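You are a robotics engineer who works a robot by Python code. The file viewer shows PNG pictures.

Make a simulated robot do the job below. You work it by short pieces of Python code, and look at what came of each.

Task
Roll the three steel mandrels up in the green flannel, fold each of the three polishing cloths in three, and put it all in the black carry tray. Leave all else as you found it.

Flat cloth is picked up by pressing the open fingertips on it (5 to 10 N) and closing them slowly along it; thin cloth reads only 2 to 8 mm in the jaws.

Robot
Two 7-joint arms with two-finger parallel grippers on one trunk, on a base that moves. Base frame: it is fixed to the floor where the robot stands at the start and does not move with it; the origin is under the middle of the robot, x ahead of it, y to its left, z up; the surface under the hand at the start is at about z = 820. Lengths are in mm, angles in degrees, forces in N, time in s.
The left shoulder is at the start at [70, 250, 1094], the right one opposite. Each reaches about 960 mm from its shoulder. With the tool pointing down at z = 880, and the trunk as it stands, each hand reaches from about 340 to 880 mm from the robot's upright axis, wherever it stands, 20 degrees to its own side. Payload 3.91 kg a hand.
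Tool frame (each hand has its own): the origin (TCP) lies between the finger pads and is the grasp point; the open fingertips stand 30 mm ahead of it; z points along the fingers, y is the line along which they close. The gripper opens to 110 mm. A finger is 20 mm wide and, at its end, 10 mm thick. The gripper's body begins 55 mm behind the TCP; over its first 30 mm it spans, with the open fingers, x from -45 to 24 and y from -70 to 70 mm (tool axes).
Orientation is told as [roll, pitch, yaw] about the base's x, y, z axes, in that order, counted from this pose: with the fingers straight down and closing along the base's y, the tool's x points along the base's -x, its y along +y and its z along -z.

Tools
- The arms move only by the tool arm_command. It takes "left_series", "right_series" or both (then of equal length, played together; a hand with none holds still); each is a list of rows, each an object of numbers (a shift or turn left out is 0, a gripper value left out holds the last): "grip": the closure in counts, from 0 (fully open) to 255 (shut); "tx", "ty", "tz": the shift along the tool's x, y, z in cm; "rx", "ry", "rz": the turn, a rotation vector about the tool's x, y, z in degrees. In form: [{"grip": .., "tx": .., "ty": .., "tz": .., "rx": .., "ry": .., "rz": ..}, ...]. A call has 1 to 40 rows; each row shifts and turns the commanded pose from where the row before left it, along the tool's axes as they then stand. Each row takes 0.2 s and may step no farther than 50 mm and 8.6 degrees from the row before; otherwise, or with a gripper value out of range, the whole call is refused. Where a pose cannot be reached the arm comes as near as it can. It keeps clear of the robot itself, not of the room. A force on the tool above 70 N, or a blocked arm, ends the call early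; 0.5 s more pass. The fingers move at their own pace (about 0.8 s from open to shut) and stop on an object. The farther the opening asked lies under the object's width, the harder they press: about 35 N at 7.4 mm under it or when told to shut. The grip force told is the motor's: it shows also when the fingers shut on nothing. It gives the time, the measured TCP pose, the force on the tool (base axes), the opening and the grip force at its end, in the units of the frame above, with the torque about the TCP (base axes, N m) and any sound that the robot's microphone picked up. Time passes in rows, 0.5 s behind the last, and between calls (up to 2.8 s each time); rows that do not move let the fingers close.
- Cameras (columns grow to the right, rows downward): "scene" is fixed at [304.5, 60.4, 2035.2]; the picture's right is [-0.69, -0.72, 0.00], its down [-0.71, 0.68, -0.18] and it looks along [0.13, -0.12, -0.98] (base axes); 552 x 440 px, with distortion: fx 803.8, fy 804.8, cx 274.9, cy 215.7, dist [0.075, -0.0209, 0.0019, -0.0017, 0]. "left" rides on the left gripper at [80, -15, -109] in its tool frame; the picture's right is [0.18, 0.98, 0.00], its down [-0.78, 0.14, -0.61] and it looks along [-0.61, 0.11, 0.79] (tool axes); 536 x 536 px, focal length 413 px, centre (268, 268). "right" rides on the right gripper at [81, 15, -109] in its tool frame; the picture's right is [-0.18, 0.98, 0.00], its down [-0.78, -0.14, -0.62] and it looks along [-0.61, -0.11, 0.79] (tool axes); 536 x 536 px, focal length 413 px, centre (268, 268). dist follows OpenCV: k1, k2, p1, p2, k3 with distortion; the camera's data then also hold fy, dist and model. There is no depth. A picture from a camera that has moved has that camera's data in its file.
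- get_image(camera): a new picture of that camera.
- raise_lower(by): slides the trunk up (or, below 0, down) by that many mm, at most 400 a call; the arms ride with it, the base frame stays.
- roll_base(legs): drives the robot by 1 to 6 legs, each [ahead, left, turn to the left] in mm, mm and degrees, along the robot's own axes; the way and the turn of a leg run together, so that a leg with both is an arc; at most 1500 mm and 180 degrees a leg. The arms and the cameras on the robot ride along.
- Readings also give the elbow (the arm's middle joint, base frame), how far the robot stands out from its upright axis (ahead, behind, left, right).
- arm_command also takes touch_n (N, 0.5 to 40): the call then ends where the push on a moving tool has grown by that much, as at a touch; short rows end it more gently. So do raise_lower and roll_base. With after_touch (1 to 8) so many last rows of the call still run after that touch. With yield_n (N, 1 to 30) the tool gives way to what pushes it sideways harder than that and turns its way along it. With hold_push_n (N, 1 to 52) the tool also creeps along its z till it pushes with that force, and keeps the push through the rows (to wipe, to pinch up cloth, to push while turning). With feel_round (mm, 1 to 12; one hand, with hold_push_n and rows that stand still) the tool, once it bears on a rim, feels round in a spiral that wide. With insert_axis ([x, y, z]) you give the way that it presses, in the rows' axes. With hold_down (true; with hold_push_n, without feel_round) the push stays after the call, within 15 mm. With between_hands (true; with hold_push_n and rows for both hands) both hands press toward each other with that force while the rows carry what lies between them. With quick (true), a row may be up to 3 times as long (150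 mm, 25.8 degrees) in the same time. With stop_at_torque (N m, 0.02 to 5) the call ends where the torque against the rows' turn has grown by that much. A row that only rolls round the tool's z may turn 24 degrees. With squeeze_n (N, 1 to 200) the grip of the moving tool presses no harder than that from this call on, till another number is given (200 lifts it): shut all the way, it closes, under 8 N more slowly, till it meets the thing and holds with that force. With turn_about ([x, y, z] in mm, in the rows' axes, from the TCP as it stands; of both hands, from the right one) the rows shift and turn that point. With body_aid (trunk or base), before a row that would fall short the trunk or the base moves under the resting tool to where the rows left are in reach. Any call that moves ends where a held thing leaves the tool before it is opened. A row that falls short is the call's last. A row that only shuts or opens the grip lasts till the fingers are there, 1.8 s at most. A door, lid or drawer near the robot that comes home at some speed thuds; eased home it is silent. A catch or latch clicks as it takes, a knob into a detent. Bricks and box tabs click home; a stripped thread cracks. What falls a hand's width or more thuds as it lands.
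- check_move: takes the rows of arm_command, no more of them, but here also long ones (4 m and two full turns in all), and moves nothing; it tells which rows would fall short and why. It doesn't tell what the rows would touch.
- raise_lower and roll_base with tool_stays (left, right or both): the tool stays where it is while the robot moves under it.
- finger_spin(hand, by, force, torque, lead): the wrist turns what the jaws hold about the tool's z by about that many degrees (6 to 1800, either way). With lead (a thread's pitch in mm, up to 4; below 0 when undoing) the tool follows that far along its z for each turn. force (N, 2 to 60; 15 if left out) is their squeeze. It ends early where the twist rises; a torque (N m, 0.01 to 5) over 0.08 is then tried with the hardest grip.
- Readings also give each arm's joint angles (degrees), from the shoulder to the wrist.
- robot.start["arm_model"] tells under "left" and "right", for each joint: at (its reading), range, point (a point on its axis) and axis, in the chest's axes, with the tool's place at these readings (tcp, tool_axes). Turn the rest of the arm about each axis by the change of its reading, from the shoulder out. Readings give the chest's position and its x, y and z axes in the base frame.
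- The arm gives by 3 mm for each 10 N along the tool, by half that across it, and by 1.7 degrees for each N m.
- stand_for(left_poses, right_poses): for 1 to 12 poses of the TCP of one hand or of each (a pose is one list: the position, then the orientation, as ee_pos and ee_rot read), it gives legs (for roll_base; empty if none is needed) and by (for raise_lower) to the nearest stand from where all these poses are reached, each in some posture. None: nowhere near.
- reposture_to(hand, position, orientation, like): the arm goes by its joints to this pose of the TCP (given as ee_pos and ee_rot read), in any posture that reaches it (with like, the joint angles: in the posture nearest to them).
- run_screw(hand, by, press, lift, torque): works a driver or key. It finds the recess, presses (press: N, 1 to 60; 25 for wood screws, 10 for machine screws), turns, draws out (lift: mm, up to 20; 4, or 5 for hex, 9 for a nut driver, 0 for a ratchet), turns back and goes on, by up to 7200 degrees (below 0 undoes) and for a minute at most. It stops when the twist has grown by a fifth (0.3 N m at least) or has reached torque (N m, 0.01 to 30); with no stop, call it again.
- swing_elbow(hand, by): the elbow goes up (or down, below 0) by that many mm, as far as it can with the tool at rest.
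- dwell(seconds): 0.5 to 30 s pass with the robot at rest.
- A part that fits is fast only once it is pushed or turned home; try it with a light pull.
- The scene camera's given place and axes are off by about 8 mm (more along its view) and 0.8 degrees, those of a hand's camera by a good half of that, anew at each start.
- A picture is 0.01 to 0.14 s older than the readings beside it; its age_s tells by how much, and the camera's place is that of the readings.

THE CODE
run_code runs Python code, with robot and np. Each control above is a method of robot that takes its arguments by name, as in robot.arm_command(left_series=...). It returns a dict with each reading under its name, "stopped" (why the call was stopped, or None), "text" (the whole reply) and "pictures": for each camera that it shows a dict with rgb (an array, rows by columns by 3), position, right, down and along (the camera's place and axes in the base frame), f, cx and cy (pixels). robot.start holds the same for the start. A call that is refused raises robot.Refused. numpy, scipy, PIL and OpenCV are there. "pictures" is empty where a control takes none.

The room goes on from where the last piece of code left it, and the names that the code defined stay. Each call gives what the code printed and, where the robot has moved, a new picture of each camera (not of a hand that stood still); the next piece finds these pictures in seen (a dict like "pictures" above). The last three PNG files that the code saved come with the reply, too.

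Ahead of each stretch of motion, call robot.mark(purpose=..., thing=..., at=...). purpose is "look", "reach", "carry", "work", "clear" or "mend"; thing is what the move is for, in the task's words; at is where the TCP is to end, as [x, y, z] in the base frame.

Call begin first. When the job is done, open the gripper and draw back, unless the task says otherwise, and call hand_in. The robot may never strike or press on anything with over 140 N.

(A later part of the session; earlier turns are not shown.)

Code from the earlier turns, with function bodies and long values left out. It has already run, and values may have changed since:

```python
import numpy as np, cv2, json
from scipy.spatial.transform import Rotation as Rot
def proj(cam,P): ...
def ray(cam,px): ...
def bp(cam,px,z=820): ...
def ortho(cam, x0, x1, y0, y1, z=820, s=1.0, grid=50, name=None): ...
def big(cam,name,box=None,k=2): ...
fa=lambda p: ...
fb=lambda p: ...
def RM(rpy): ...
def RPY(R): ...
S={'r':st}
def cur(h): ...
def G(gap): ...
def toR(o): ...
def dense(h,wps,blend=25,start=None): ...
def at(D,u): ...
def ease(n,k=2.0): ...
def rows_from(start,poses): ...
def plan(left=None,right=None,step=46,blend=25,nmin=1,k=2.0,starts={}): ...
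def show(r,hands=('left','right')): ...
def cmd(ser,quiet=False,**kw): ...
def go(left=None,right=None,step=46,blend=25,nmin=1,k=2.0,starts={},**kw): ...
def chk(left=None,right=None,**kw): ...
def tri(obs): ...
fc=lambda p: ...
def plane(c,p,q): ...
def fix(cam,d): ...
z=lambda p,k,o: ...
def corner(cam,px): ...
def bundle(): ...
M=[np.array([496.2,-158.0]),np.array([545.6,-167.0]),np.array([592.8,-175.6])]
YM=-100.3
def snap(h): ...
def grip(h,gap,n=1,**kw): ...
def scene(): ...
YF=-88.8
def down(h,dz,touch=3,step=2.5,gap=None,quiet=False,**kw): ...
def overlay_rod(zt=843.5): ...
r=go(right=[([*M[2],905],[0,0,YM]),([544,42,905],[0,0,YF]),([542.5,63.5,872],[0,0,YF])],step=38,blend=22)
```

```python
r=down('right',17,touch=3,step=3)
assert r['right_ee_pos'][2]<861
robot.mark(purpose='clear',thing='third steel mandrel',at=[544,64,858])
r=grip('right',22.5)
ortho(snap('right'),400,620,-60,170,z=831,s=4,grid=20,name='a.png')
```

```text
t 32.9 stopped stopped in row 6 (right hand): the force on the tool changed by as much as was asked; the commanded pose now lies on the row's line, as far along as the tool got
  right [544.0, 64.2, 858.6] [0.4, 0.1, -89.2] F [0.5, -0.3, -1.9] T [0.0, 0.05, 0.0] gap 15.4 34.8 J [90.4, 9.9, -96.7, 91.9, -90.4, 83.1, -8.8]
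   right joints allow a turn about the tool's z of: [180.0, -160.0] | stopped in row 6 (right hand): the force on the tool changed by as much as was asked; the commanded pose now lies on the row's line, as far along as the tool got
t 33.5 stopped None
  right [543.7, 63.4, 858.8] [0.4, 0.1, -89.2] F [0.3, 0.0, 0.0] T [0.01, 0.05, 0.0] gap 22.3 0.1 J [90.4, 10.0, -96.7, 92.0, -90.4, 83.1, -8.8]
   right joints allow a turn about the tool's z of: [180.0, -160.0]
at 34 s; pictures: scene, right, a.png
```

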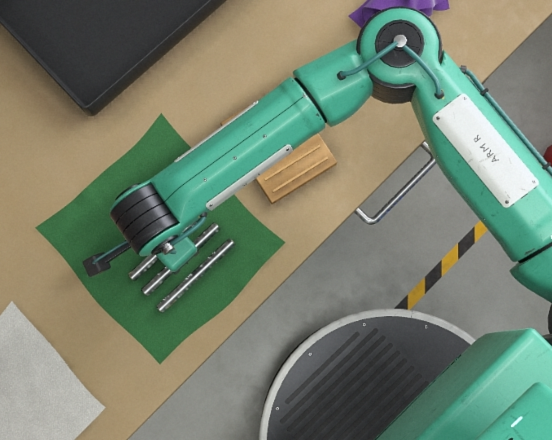

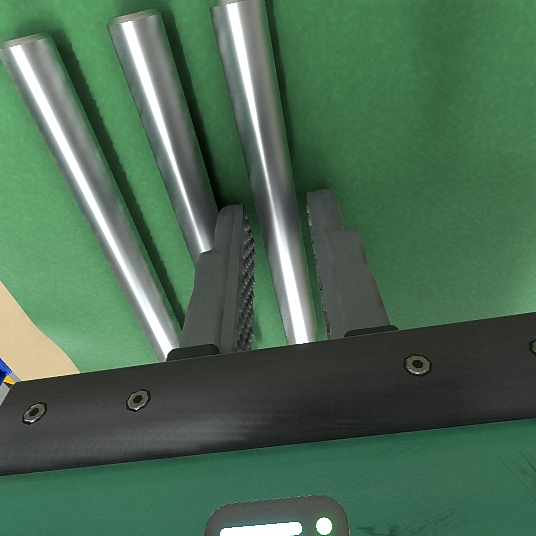

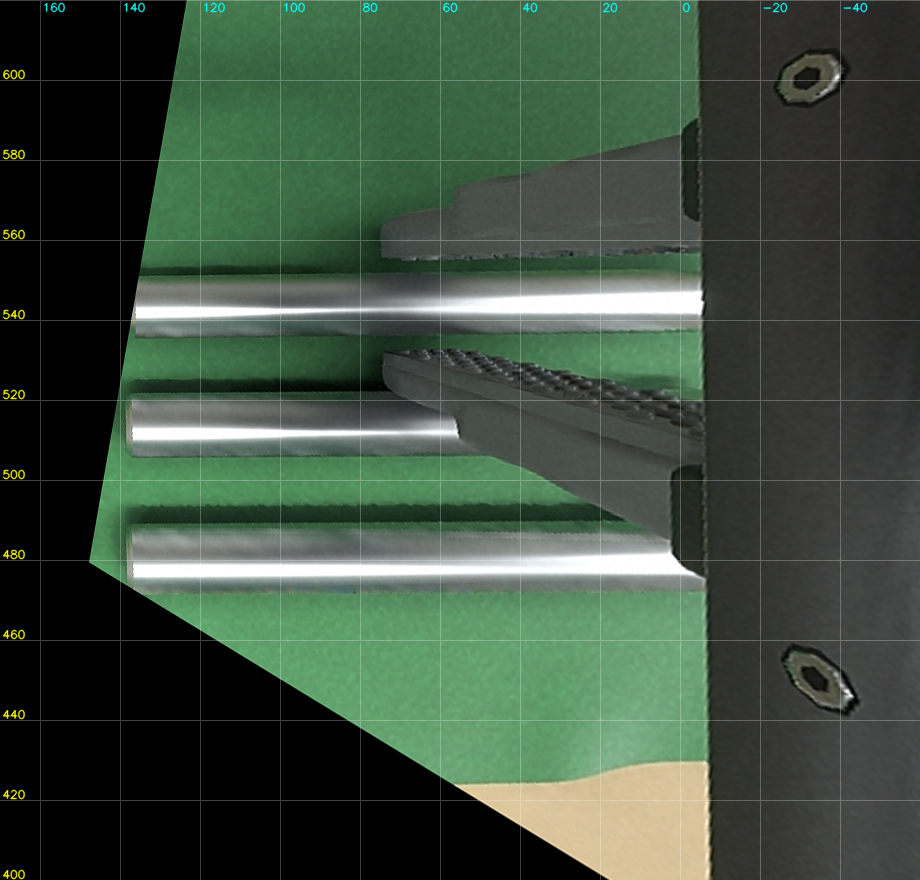

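```python
L=[([445,175,940],[0,0,-89],34),([445,157,905],[0,0,-89],34),([445,157,868],[0,0,-89],34)]
Rr=[([544,64,900],[0,0,-89],22.5),([452,-22,905],[0,0,-89],34),([449,-27,866],[0,0,-89],34)]
chk(left=L,right=Rr)
robot.mark(purpose='reach',thing='near edge of the green flannel',at=[449,-27,856])
r=go(left=L,right=Rr,step=44,blend=22)
ortho(snap('right'),380,560,-110,60,z=823,s=4,grid=20,name='a.png')
ortho(snap('left'),380,560,70,240,z=823,s=4,grid=20,name='b.png')
```

```text
15 rows: every row is in reach
t 37.2 stopped None
  left [444.8, 156.5, 868.6] [-0.2, 0.2, -89.1] F [-0.1, -0.3, 0.1] T [0.04, 0.01, -0.01] gap 32.9 0.1 J [108.5, 40.8, -116.7, 126.3, 93.1, -70.5, -7.4]
  right [449.0, -27.5, 866.0] [0.1, -0.1, -88.7] F [0.2, 0.1, 0.2] T [0.0, 0.03, 0.0] gap 35.3 0.0 J [91.3, 24.2, -97.0, 117.1, -92.2, 83.8, 1.6]
   left joints allow a turn about the tool's z of: [160.0, -180.0] | right joints allow a turn about the tool's z of: [170.0, -170.0]
at 37 s; pictures: scene, right, left, a.png, b.png
```

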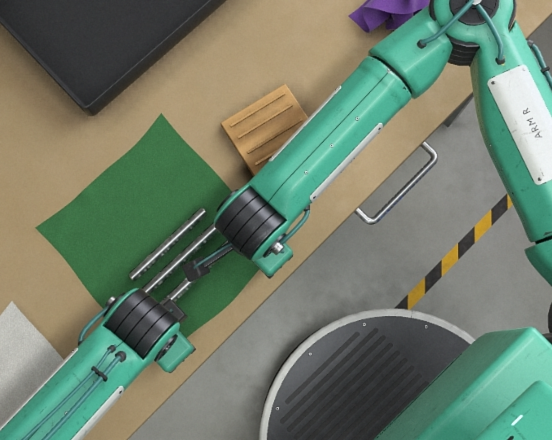

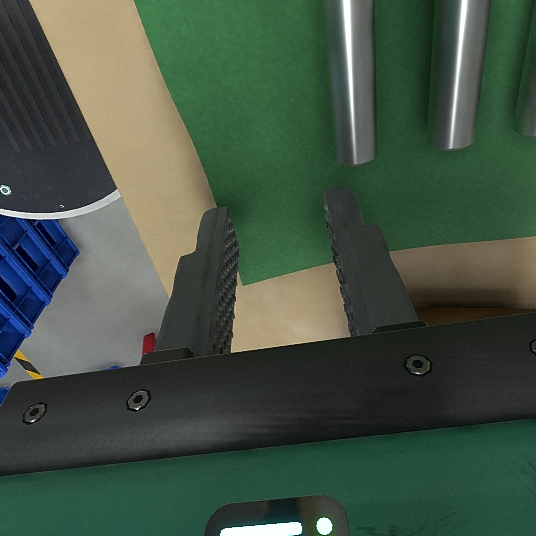

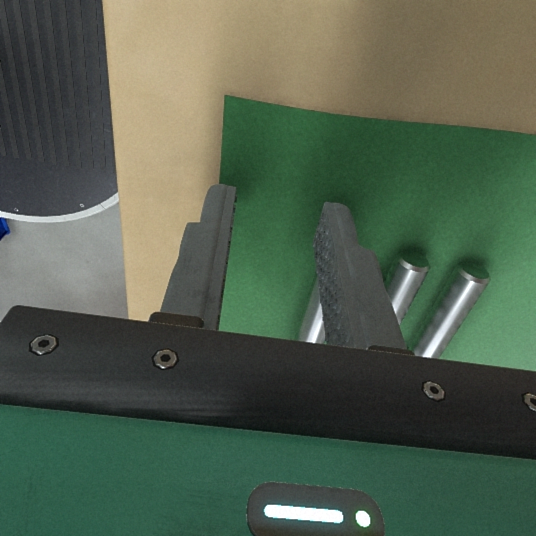

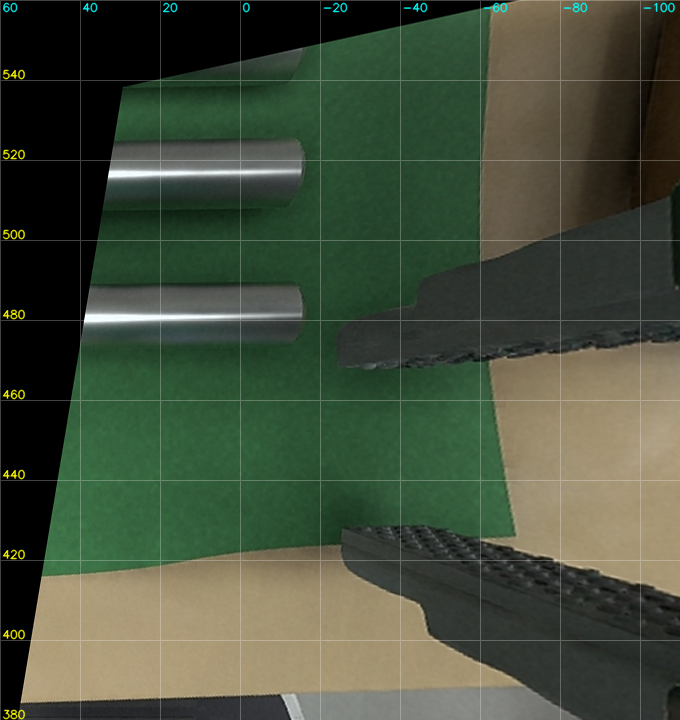

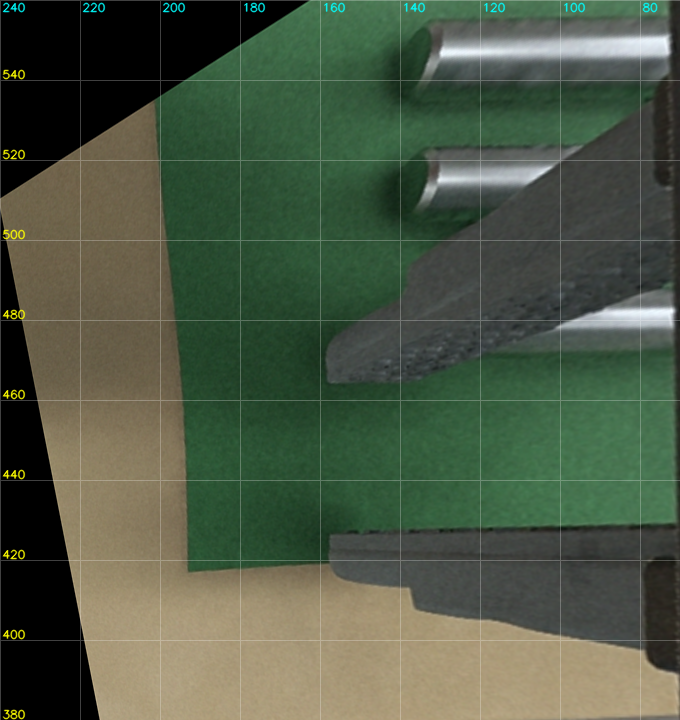

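```python
def pinch_rows(h,shift=0.0,wait=6,st=4.5):
    """shift: +1 keeps the +y finger still, -1 the -y finger"""
    g=S['r'][h+'_finger_gap']; rows=[dict(tz=0.0) for _ in range(wait)]
    n=max(1,int(round((g-14)/st)))
    gs=list(np.linspace(g,14,n+1)[1:])
    for x in gs:
        rows.append(dict(grip=G(x),ty=shift*(g-x)/20)); g=x
    rows.append(dict(grip=255,ty=shift*(g-5)/40)); rows.append(dict(ty=shift*(g-5)/40)); rows+= [dict(tz=0.0),dict(tz=0.0)]
    return rows
def same(a,b):
    while len(a)<len(b): a=[dict(tz=0.0)]+a
    while len(b)<len(a): b=[dict(tz=0.0)]+b
    return dict(left_series=a,right_series=b)
robot.mark(purpose='work',thing='near edge of the green flannel',at=[463,-27,854])
r=cmd(same(pinch_rows('left',1),pinch_rows('right',1)),hold_push_n=7)
```

```text
t 40.3 stopped None
  left [457.5, 156.3, 852.1] [-0.4, -0.2, -89.4] F [-3.7, -0.7, 7.5] T [0.0, 0.09, -0.01] gap 0.0 27.0 J [106.1, 40.2, -117.1, 123.4, 91.8, -69.5, -9.4]
  right [462.7, -26.3, 853.2] [-0.2, 0.1, -88.8] F [-2.8, 1.0, 6.9] T [-0.01, 0.13, -0.02] gap 1.8 35.0 J [89.9, 24.0, -97.6, 114.2, -93.1, 83.0, -0.8]
   left joints allow a turn about the tool's z of: [160.0, -180.0] | right joints allow a turn about the tool's z of: [170.0, -170.0]
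at 40 s; pictures: scene, right, left
```

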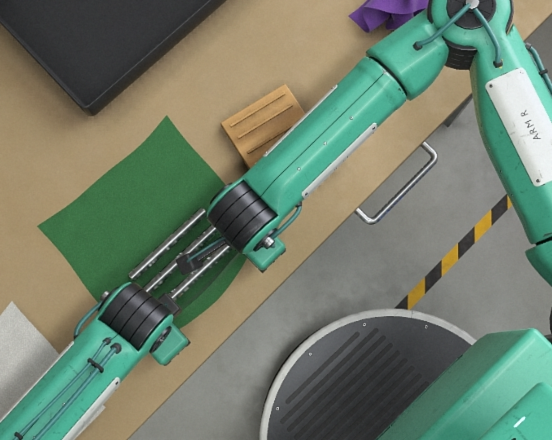

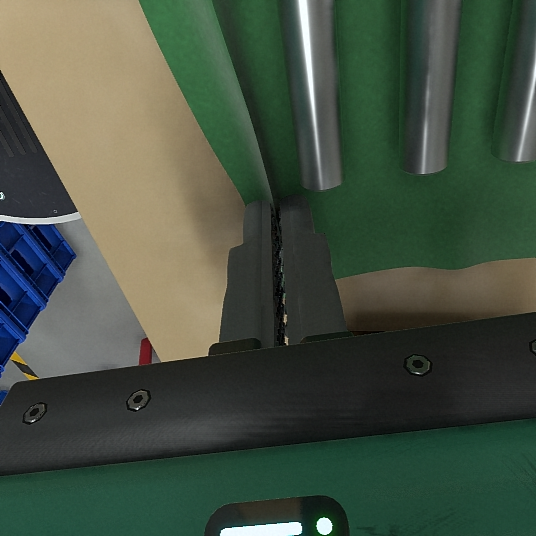

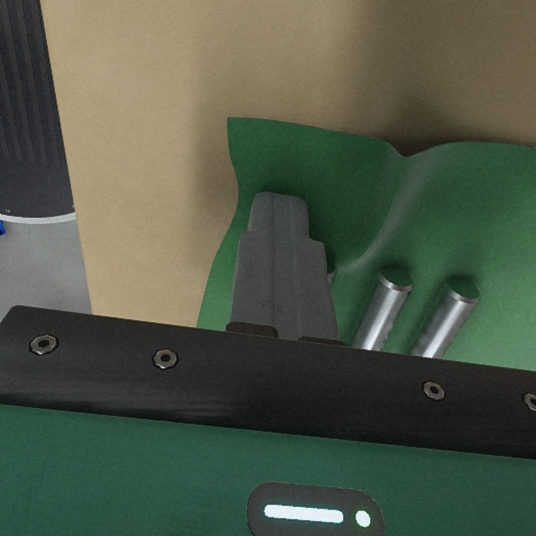

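```python
ortho(snap('right'),380,560,-110,60,z=823,s=4,grid=20,name='a.png')
ortho(snap('left'),380,560,70,240,z=823,s=4,grid=20,name='b.png')
ortho(scene(),380,760,-180,260,z=821,s=2,name='c.png')
```

```text
at 40 s; pictures: a.png, b.png, c.png
```

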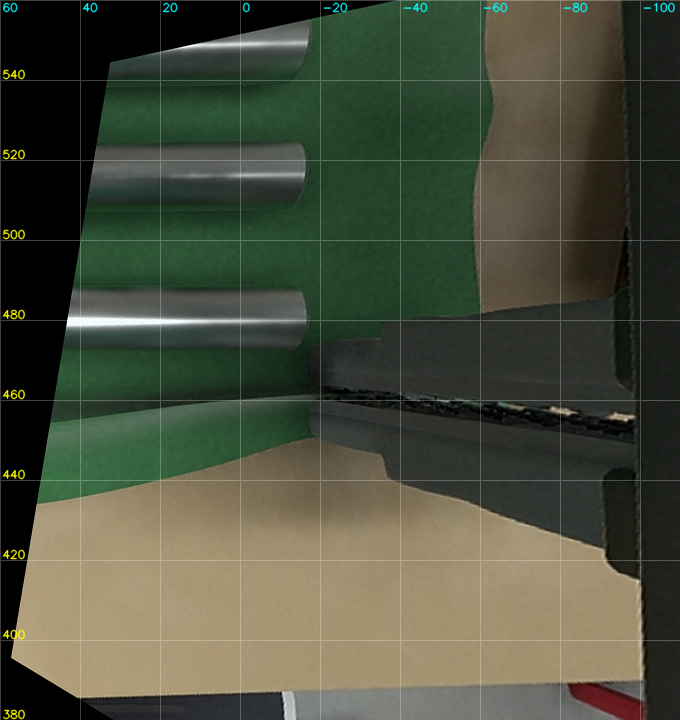

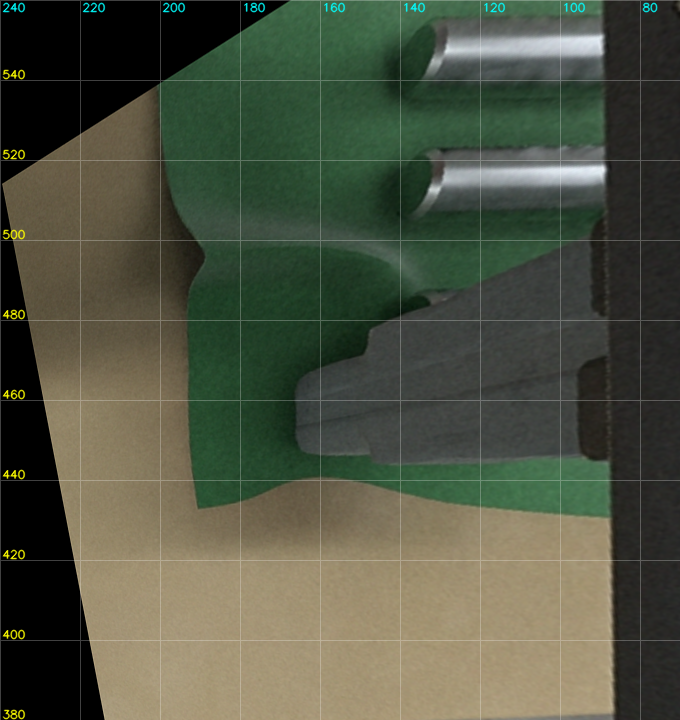

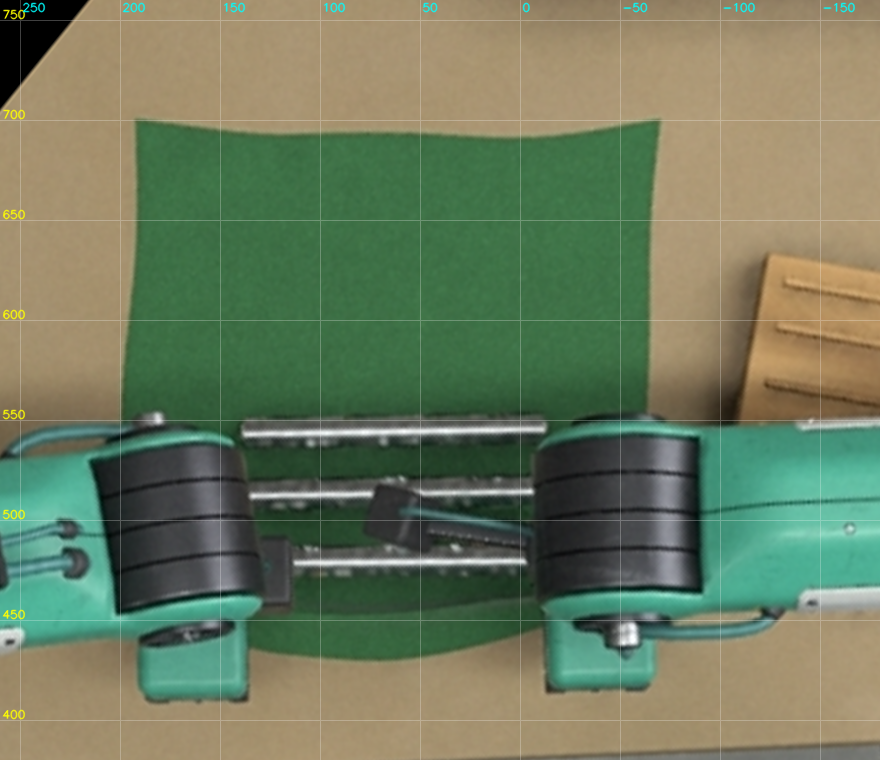

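```python
robot.mark(purpose='mend',thing='near edge of the green flannel',at=[466,158,853])
r=go(left=[([459,157,866],[0,0,-89],0),([466,158,866],[0,0,-89],40),([466,158,862],[0,0,-89],40)],step=6,blend=3,k=1)
ortho(snap('left'),380,560,70,240,z=823,s=4,grid=20,name='b.png')
```

```text
t 41.9 stopped None
  left [467.0, 158.9, 859.8] [0.5, 0.4, -88.7] F [-0.1, -0.4, 0.2] T [0.05, -0.01, 0.01] gap 40.2 0.0 J [106.8, 40.3, -116.5, 122.7, 92.0, -70.5, -9.5]
   left joints allow a turn about the tool's z of: [160.0, -180.0]
at 42 s; pictures: scene, left, b.png
```

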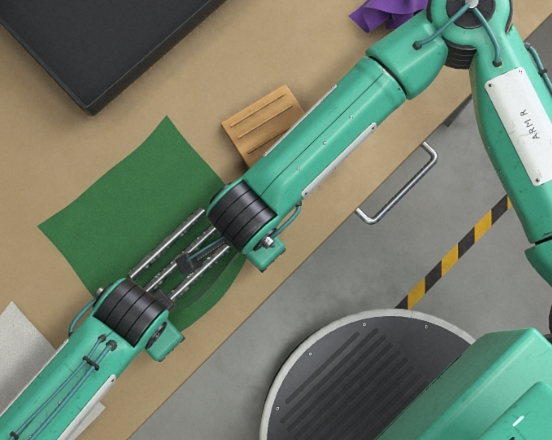

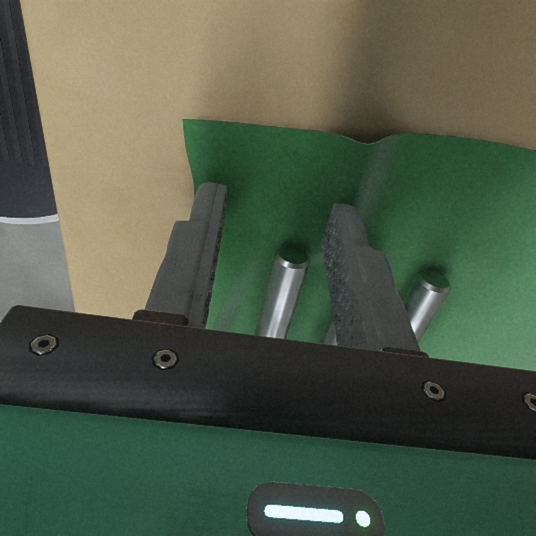

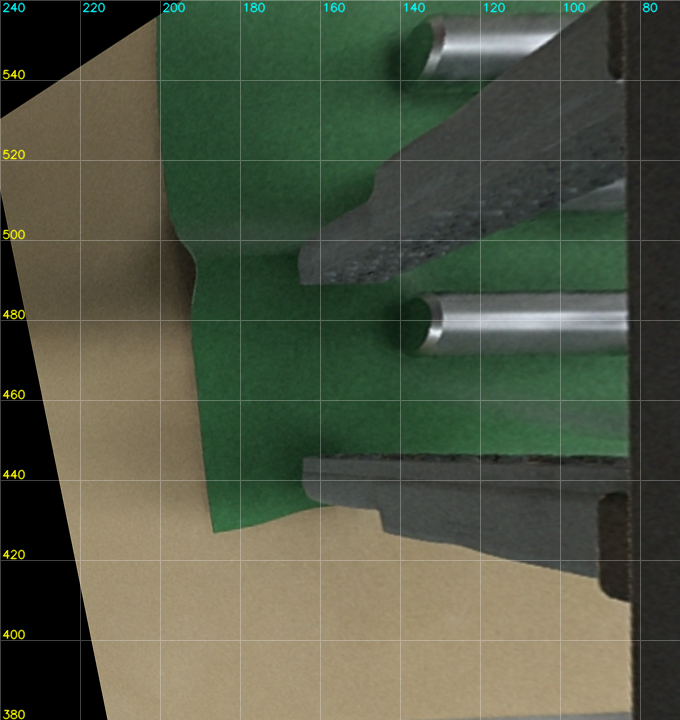

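```python
rows=pinch_rows('left',0,wait=5,st=3.3)
rows[0]=dict(ty=-0.4)
r=cmd(dict(left_series=rows),hold_push_n=8)
show(r,['right'])
```

```text
t 47.5 stopped None
  left [462.1, 158.1, 852.2] [0.1, 0.1, -88.5] F [-2.3, 0.2, 7.4] T [0.0, 0.03, 0.0] gap 1.9 35.0 J [105.7, 40.5, -116.6, 123.1, 91.1, -70.1, -8.8]
   left joints allow a turn about the tool's z of: [160.0, -180.0]
t 47.5 stopped None
  right [462.9, -26.7, 852.9] [-0.2, 0.1, -88.8] F [-2.0, 0.9, 6.7] T [-0.01, 0.05, -0.02] gap 1.8 34.8 J [90.0, 24.0, -97.6, 114.2, -93.1, 83.0, -0.8]
   left joints allow a turn about the tool's z of: [160.0, -180.0]
at 48 s; pictures: scene, left
```

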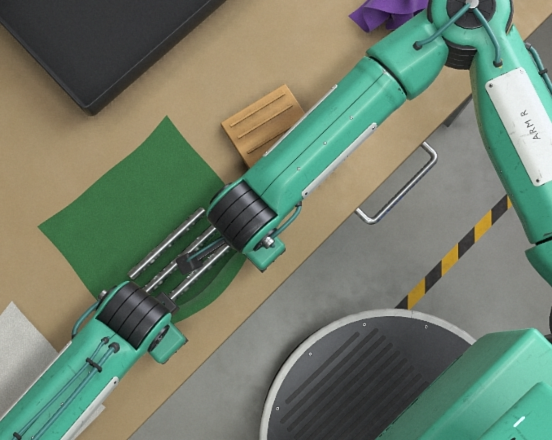

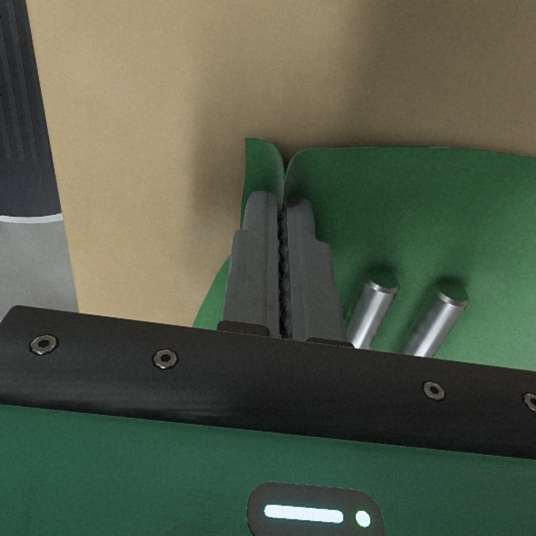

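```python
def Ry(a): return Rot.from_euler('y',a,degrees=True).as_matrix()
def Rx(a): return Rot.from_euler('x',a,degrees=True).as_matrix()
def Rz(a): return Rot.from_euler('z',a,degrees=True).as_matrix()
def tip(p,R,gap=None):
    R=toR(R); return (np.array(p,float)-30*R[:,2],R,gap)
def tipnow(h):
    p,R=cur(h); return p+30*R[:,2]
B=RM([0,0,-88.8])
def path(y): return [tip([466,y,837],Ry(3)@B),tip([484,y,850],Ry(12)@B),tip([532,y,852],Ry(35)@B)]
chk(left=path(157),right=path(-26))
robot.mark(purpose='work',thing='green flannel over the mandrels',at=list(path(-26)[-1][0]))
r=go(left=path(157),right=path(-26),step=15,blend=10)
```

```text
7 rows: every row is in reach
t 51.2 stopped None
  left [550.6, 157.8, 873.0] [-34.8, 0.6, -89.1] F [-0.3, -0.4, -0.1] T [0.04, -0.03, -0.02] gap 1.9 35.2 J [98.3, 29.2, -111.9, 85.1, 126.2, -94.9, -38.7]
  right [551.1, -25.9, 874.0] [-35.0, 0.6, -89.1] F [-0.2, 1.6, 0.8] T [-0.17, -0.11, 0.12] gap 1.8 35.1 J [85.3, 15.7, -91.7, 76.6, -63.1, 102.6, -27.7]
   left joints allow a turn about the tool's z of: [140.0, -230.0] | right joints allow a turn about the tool's z of: [230.0, -140.0]
at 51 s; pictures: scene, right, left
```

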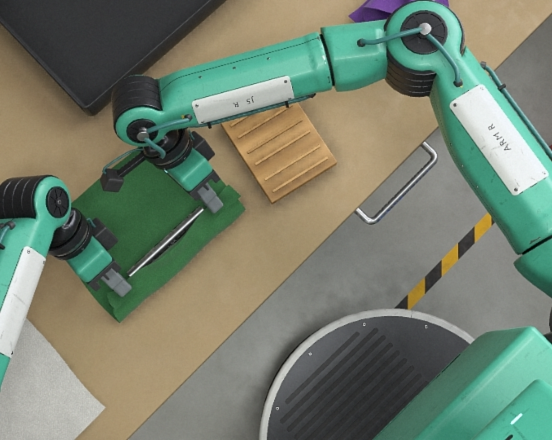

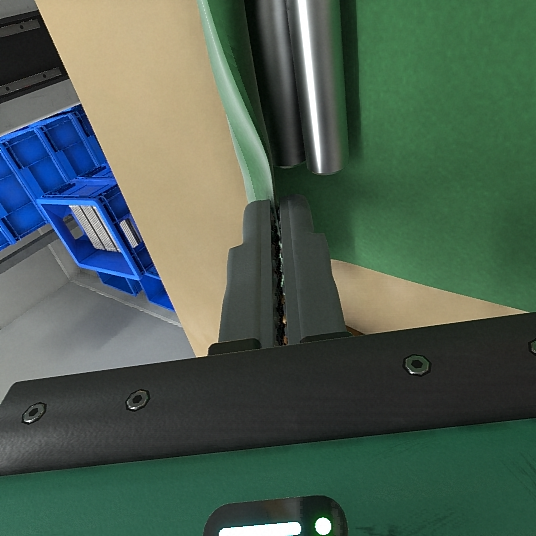

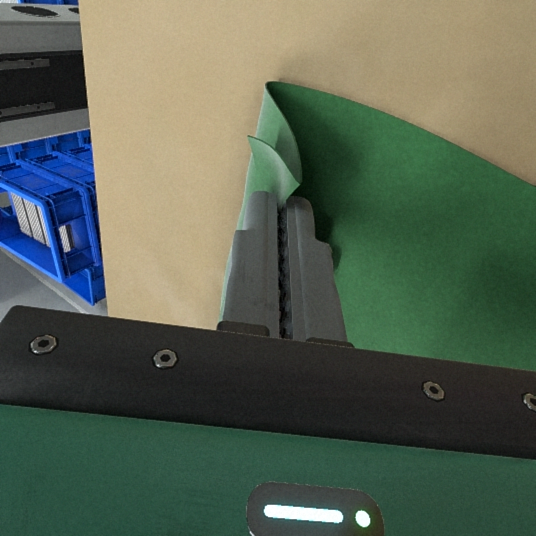

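```python
print(tipnow('left'),tipnow('right'))
ortho(scene(),440,720,-110,240,z=831,s=3,grid=20,name='c.png')
big(snap('right'),'a.png',(170,0,400,260),4)
ortho(snap('right'),460,620,-80,80,z=831,s=5,grid=20,name='b.png')
```

```text
[533.48 157.79 848.37] [533.89 -25.91 849.43]
at 52 s; pictures: c.png, a.png, b.png
```

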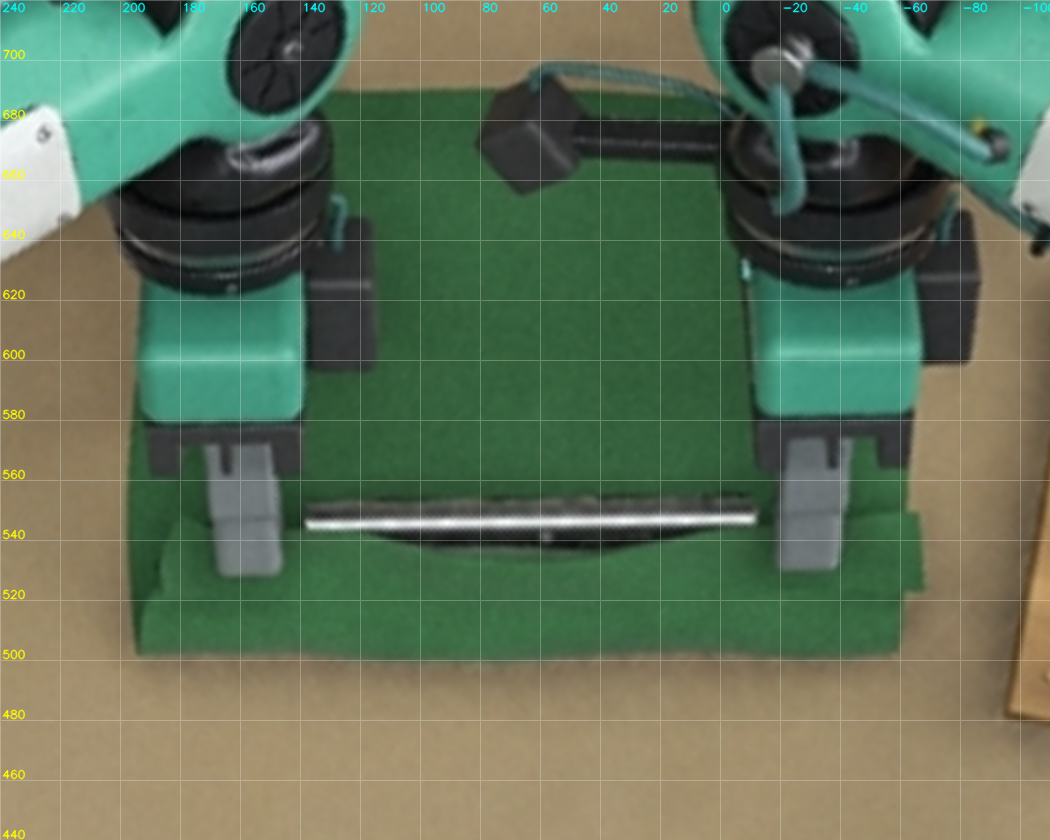

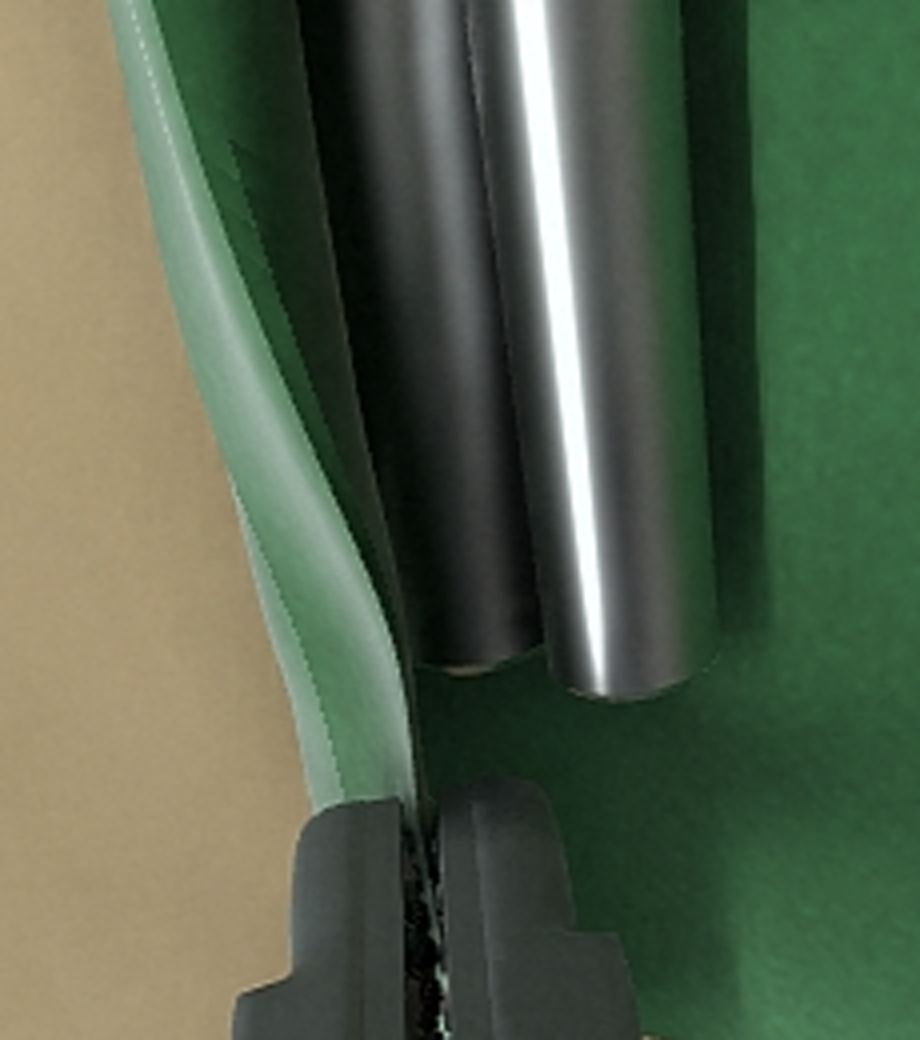

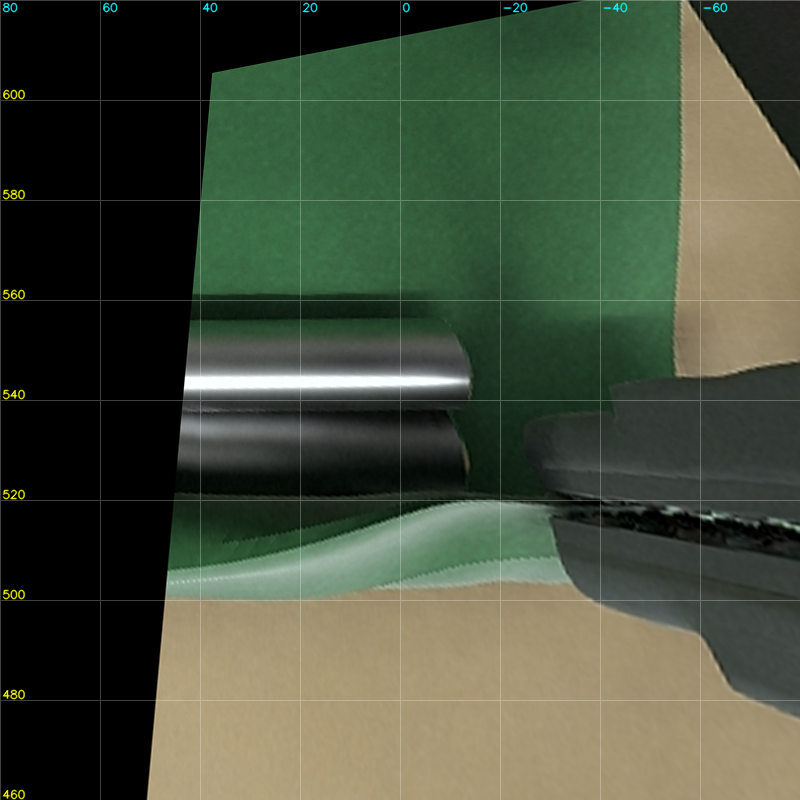

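```python
def path(y): return [tip([548,y,849],Ry(44)@B),tip([561,y,844],Ry(50)@B)]
chk(left=path(157.5),right=path(-26))
robot.mark(purpose='work',thing='green flannel over the mandrels',at=list(path(-26)[-1][0]))
r=go(left=path(157.5),right=path(-26),step=16,blend=10)
print(tipnow('left'),tipnow('right'))
ortho(scene(),440,720,-110,240,z=831,s=3,grid=20,name='c.png')
```

```text
2 rows: every row is in reach
t 53.9 stopped None
  left [583.5, 157.3, 863.8] [-49.7, 1.2, -89.4] F [-0.2, 0.0, 0.1] T [0.01, -0.04, 0.02] gap 1.9 35.2 J [92.4, 21.5, -111.6, 66.0, 133.5, -109.7, -45.9]
  right [583.4, -25.3, 863.8] [-50.0, 0.9, -89.0] F [-1.1, 2.4, 1.2] T [-0.21, -0.25, 0.25] gap 1.9 34.9 J [86.8, 7.5, -102.0, 55.9, -48.1, 111.3, -39.8]
   left joints allow a turn about the tool's z of: [130.0, -230.0] | right joints allow a turn about the tool's z of: [230.0, -130.0]
[560.62 157.47 844.4 ] [560.42 -25.4  844.52]
at 54 s; pictures: scene, right, left, c.png
```

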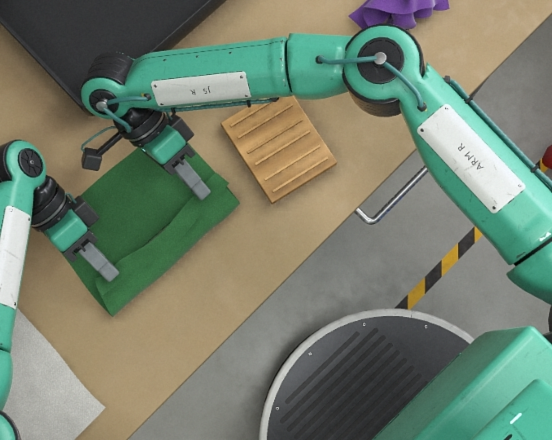

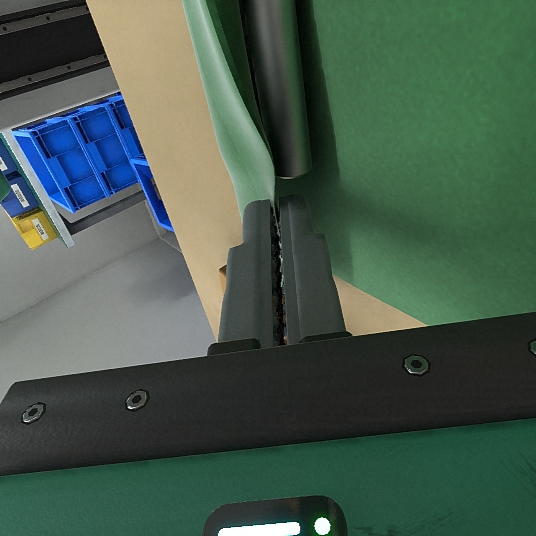

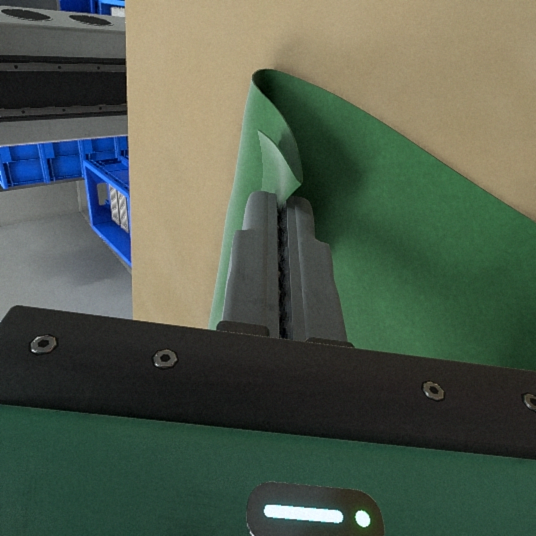

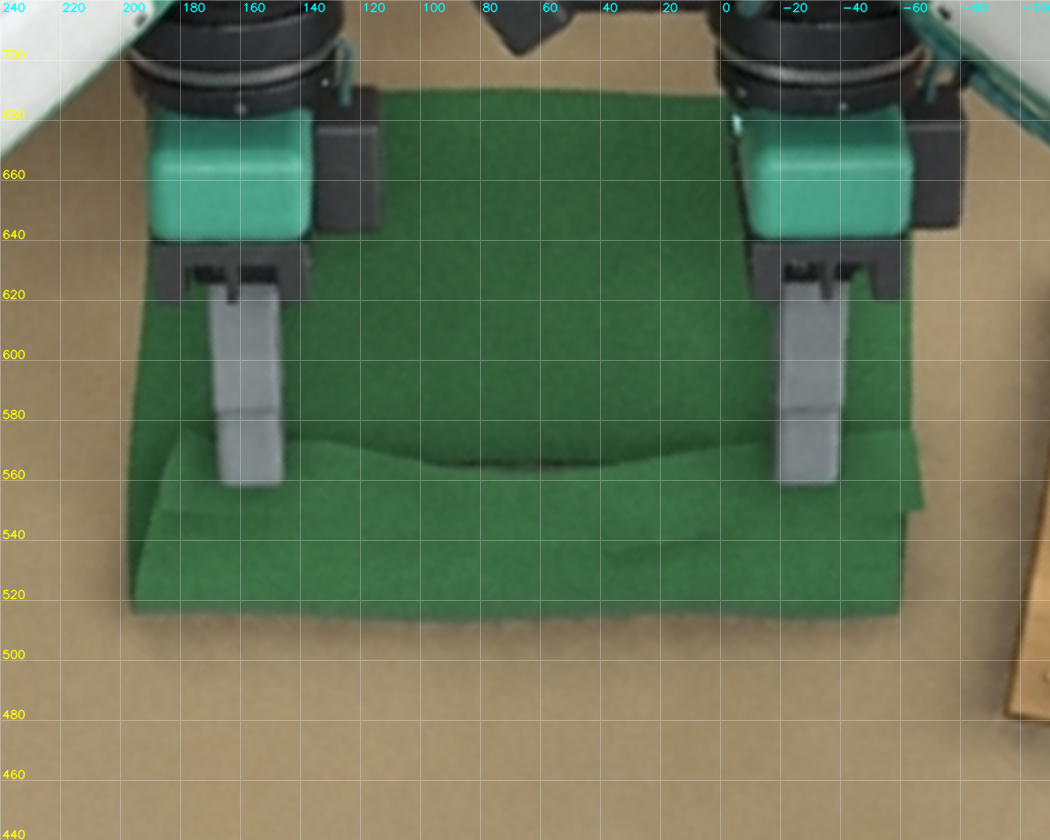

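```python
robot.mark(purpose='clear',thing='green flannel',at=[612,-25,890])
r=grip(['left','right'],16)
pl,Rl=cur('left');pr,Rr_=cur('right')
L=[(pl-40*Rl[:,2],Rl,16),(np.array([610,190,935]),Ry(30)@B,50),(np.array([560,275,930]),B,110)]
Rr=[(pr-40*Rr_[:,2],Rr_,16),(np.array([590,-10,935]),Ry(30)@RM([0,0,-65]),40),(np.array([525,64,905]),RM([0,0,1]),104)]
chk(left=L,right=Rr)
robot.mark(purpose='reach',thing='green flannel with the mandrels',at=[525,64,905])
r=go(left=L,right=Rr,step=44,blend=20)
ortho(scene(),440,720,-110,240,z=831,s=3,grid=20,name='c.png')
```

```text
t 55.5 stopped None
  left [583.8, 157.2, 863.5] [-49.7, 1.1, -89.4] F [-0.1, 0.2, 0.1] T [0.01, -0.01, 0.04] gap 15.8 0.0 J [92.4, 21.4, -111.6, 65.8, 133.5, -109.7, -46.0]
  right [583.9, -25.3, 863.5] [-50.0, 0.8, -89.0] F [-0.7, 2.2, 1.0] T [-0.2, -0.18, 0.23] gap 15.8 0.1 J [86.7, 7.4, -102.0, 55.7, -48.2, 111.3, -39.9]
   left joints allow a turn about the tool's z of: [130.0, -230.0] | right joints allow a turn about the tool's z of: [230.0, -130.0]
16 rows: every row is in reach
t 59.5 stopped None
  left [559.9, 275.1, 930.3] [-0.4, -0.2, -88.8] F [-0.3, -0.3, 0.1] T [0.04, -0.04, 0.0] gap 109.9 0.0 J [111.7, 51.5, -113.4, 107.5, 101.1, -80.3, -36.5]
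  right [525.4, 64.0, 904.9] [0.1, 0.0, 1.1] F [0.3, 0.1, -0.3] T [-0.02, 0.04, 0.0] gap 104.6 0.0 J [96.9, 10.3, -97.1, 95.4, -84.0, 83.3, -96.7]
   left joints allow a turn about the tool's z of: [130.0, -210.0] | right joints allow a turn about the tool's z of: [300.0, -70.0]
at 60 s; pictures: scene, right, left, c.png
```

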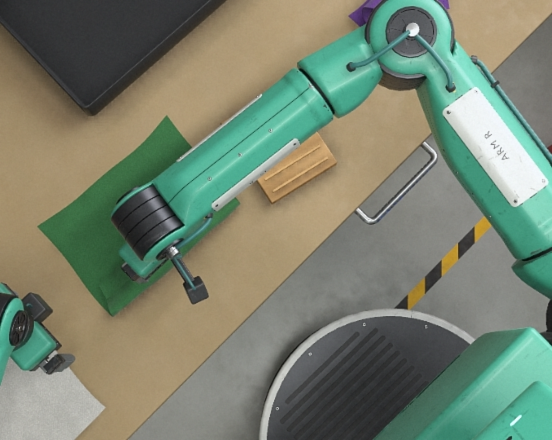

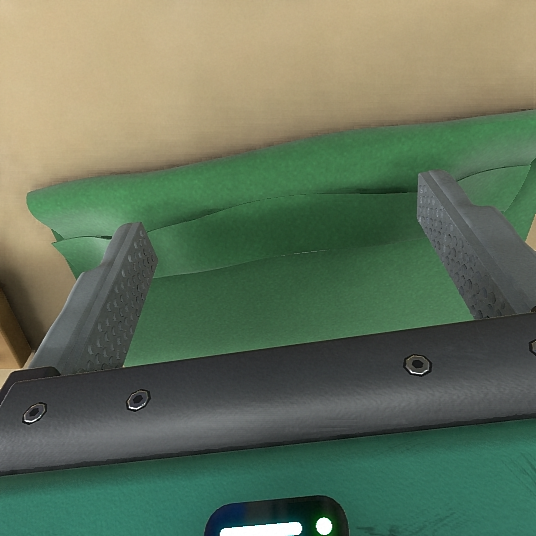

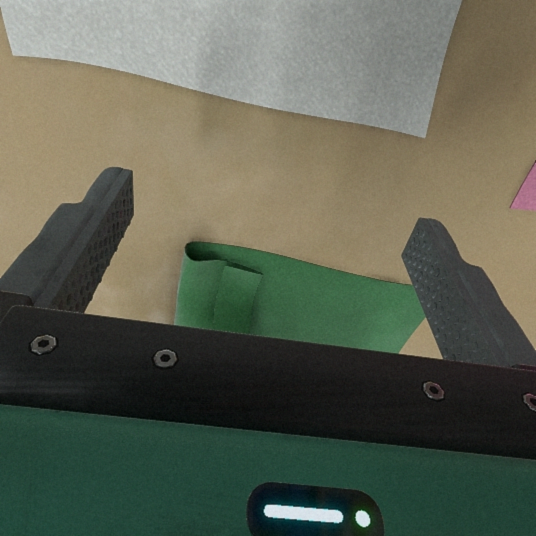

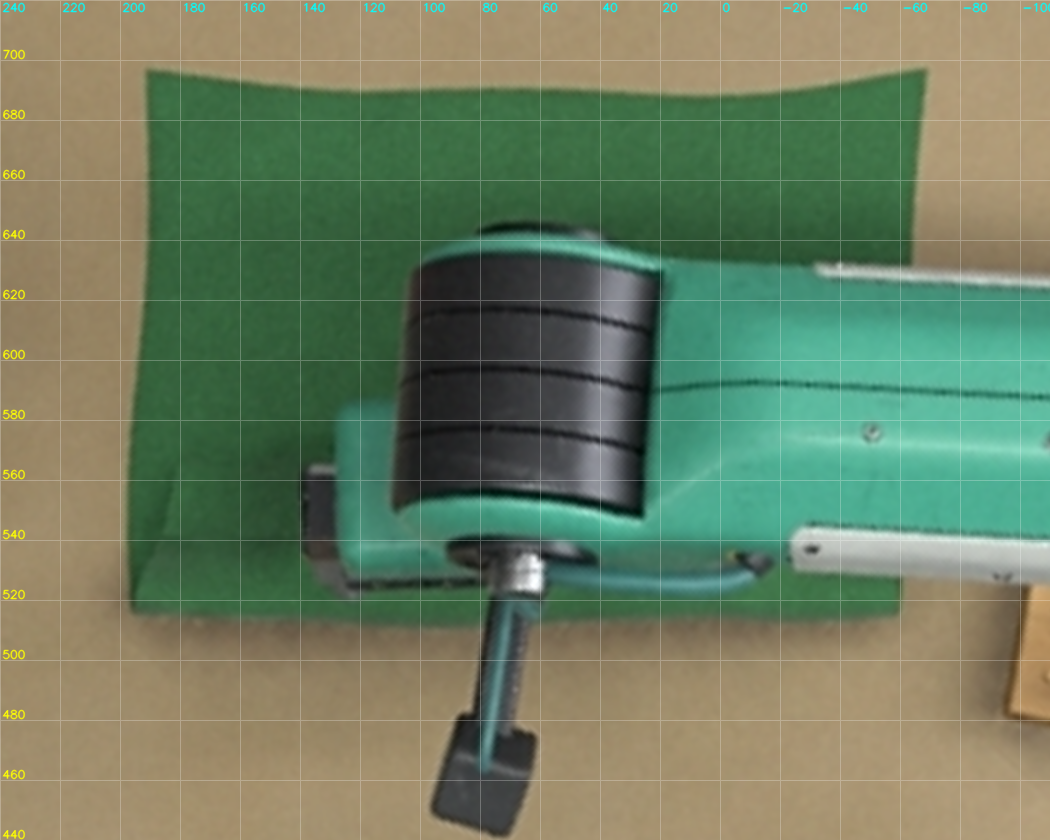

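```python
ortho(snap('right'),480,640,-80,200,z=842,s=4,grid=20,name='a.png')
big(snap('left'),'b.png',(160,220,330,340),6)
```

```text
at 60 s; pictures: a.png, b.png
```

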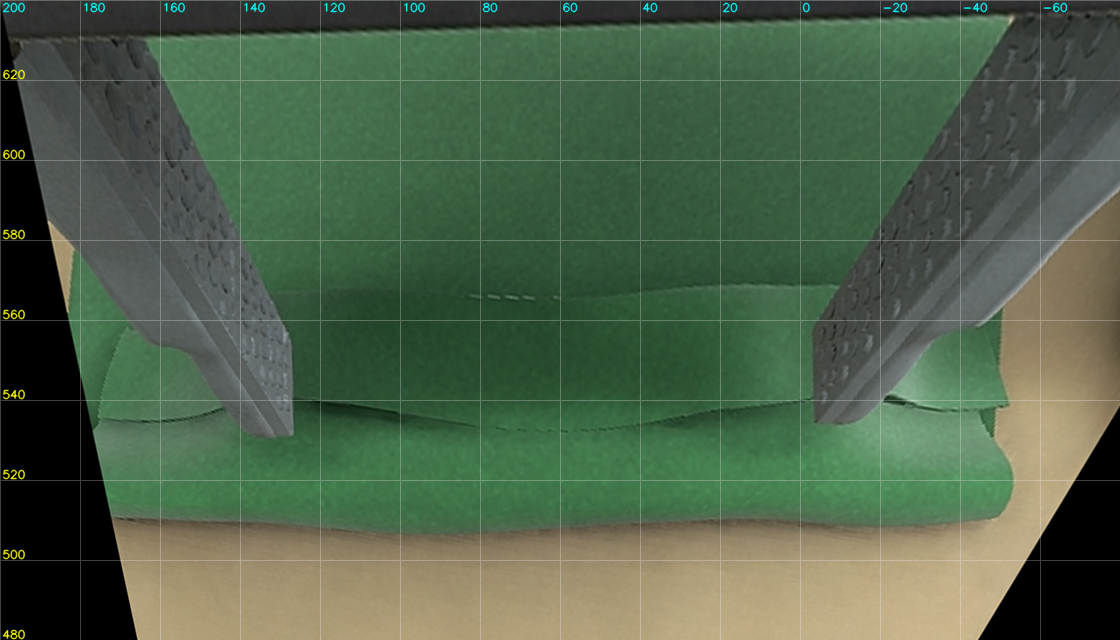

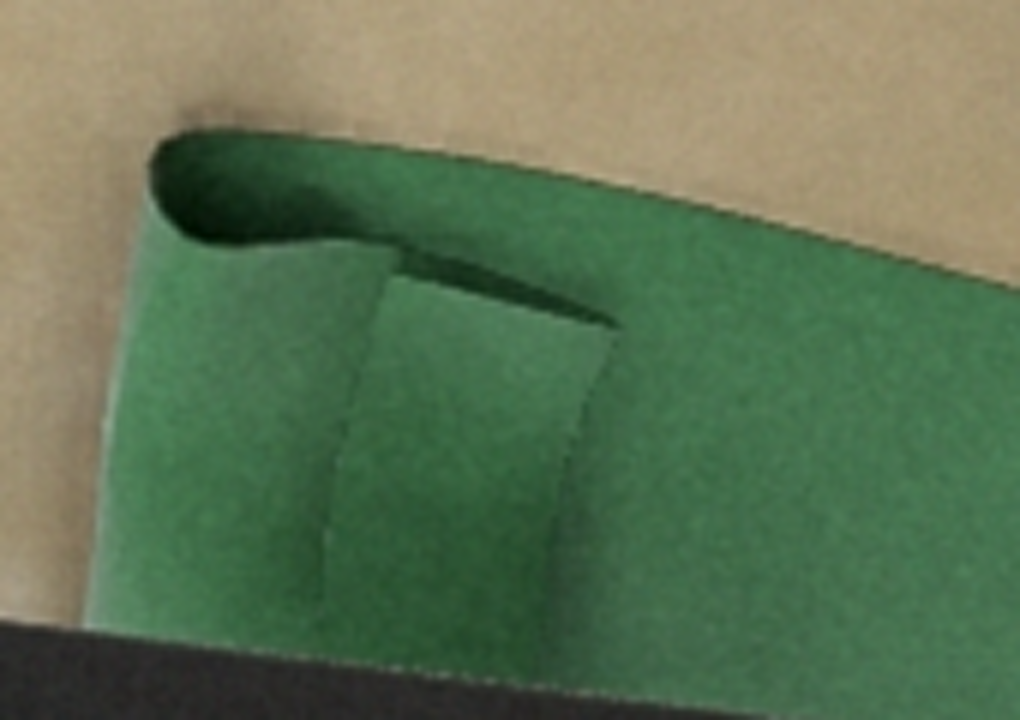

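```python
robot.mark(purpose='reach',thing='green flannel with the mandrels',at=[534,64,872])
r=go(right=[([534,64,882],[0,0,1])],step=14,k=1)
robot.mark(purpose='work',thing='roll the mandrels up in the flannel',at=[578,64,872])
r=cmd(dict(right_series=[dict(tz=0.0)]*5),hold_push_n=4)
```

```text
t 60.4 stopped None
  right [533.3, 64.2, 882.3] [0.0, 0.0, 1.0] F [0.1, -0.2, 0.0] T [0.03, 0.02, 0.0] gap 104.6 0.1 J [95.0, 9.9, -98.4, 93.8, -85.7, 82.0, -97.7]
   right joints allow a turn about the tool's z of: [270.0, -70.0]
t 62.2 stopped None
  right [532.8, 64.3, 874.7] [0.0, 0.0, 1.0] F [0.4, -0.1, 0.3] T [0.03, 0.06, 0.0] gap 103.7 0.1 J [94.4, 9.8, -98.9, 93.8, -86.3, 81.5, -97.6]
   right joints allow a turn about the tool's z of: [270.0, -70.0]
at 62 s; pictures: scene, right
```

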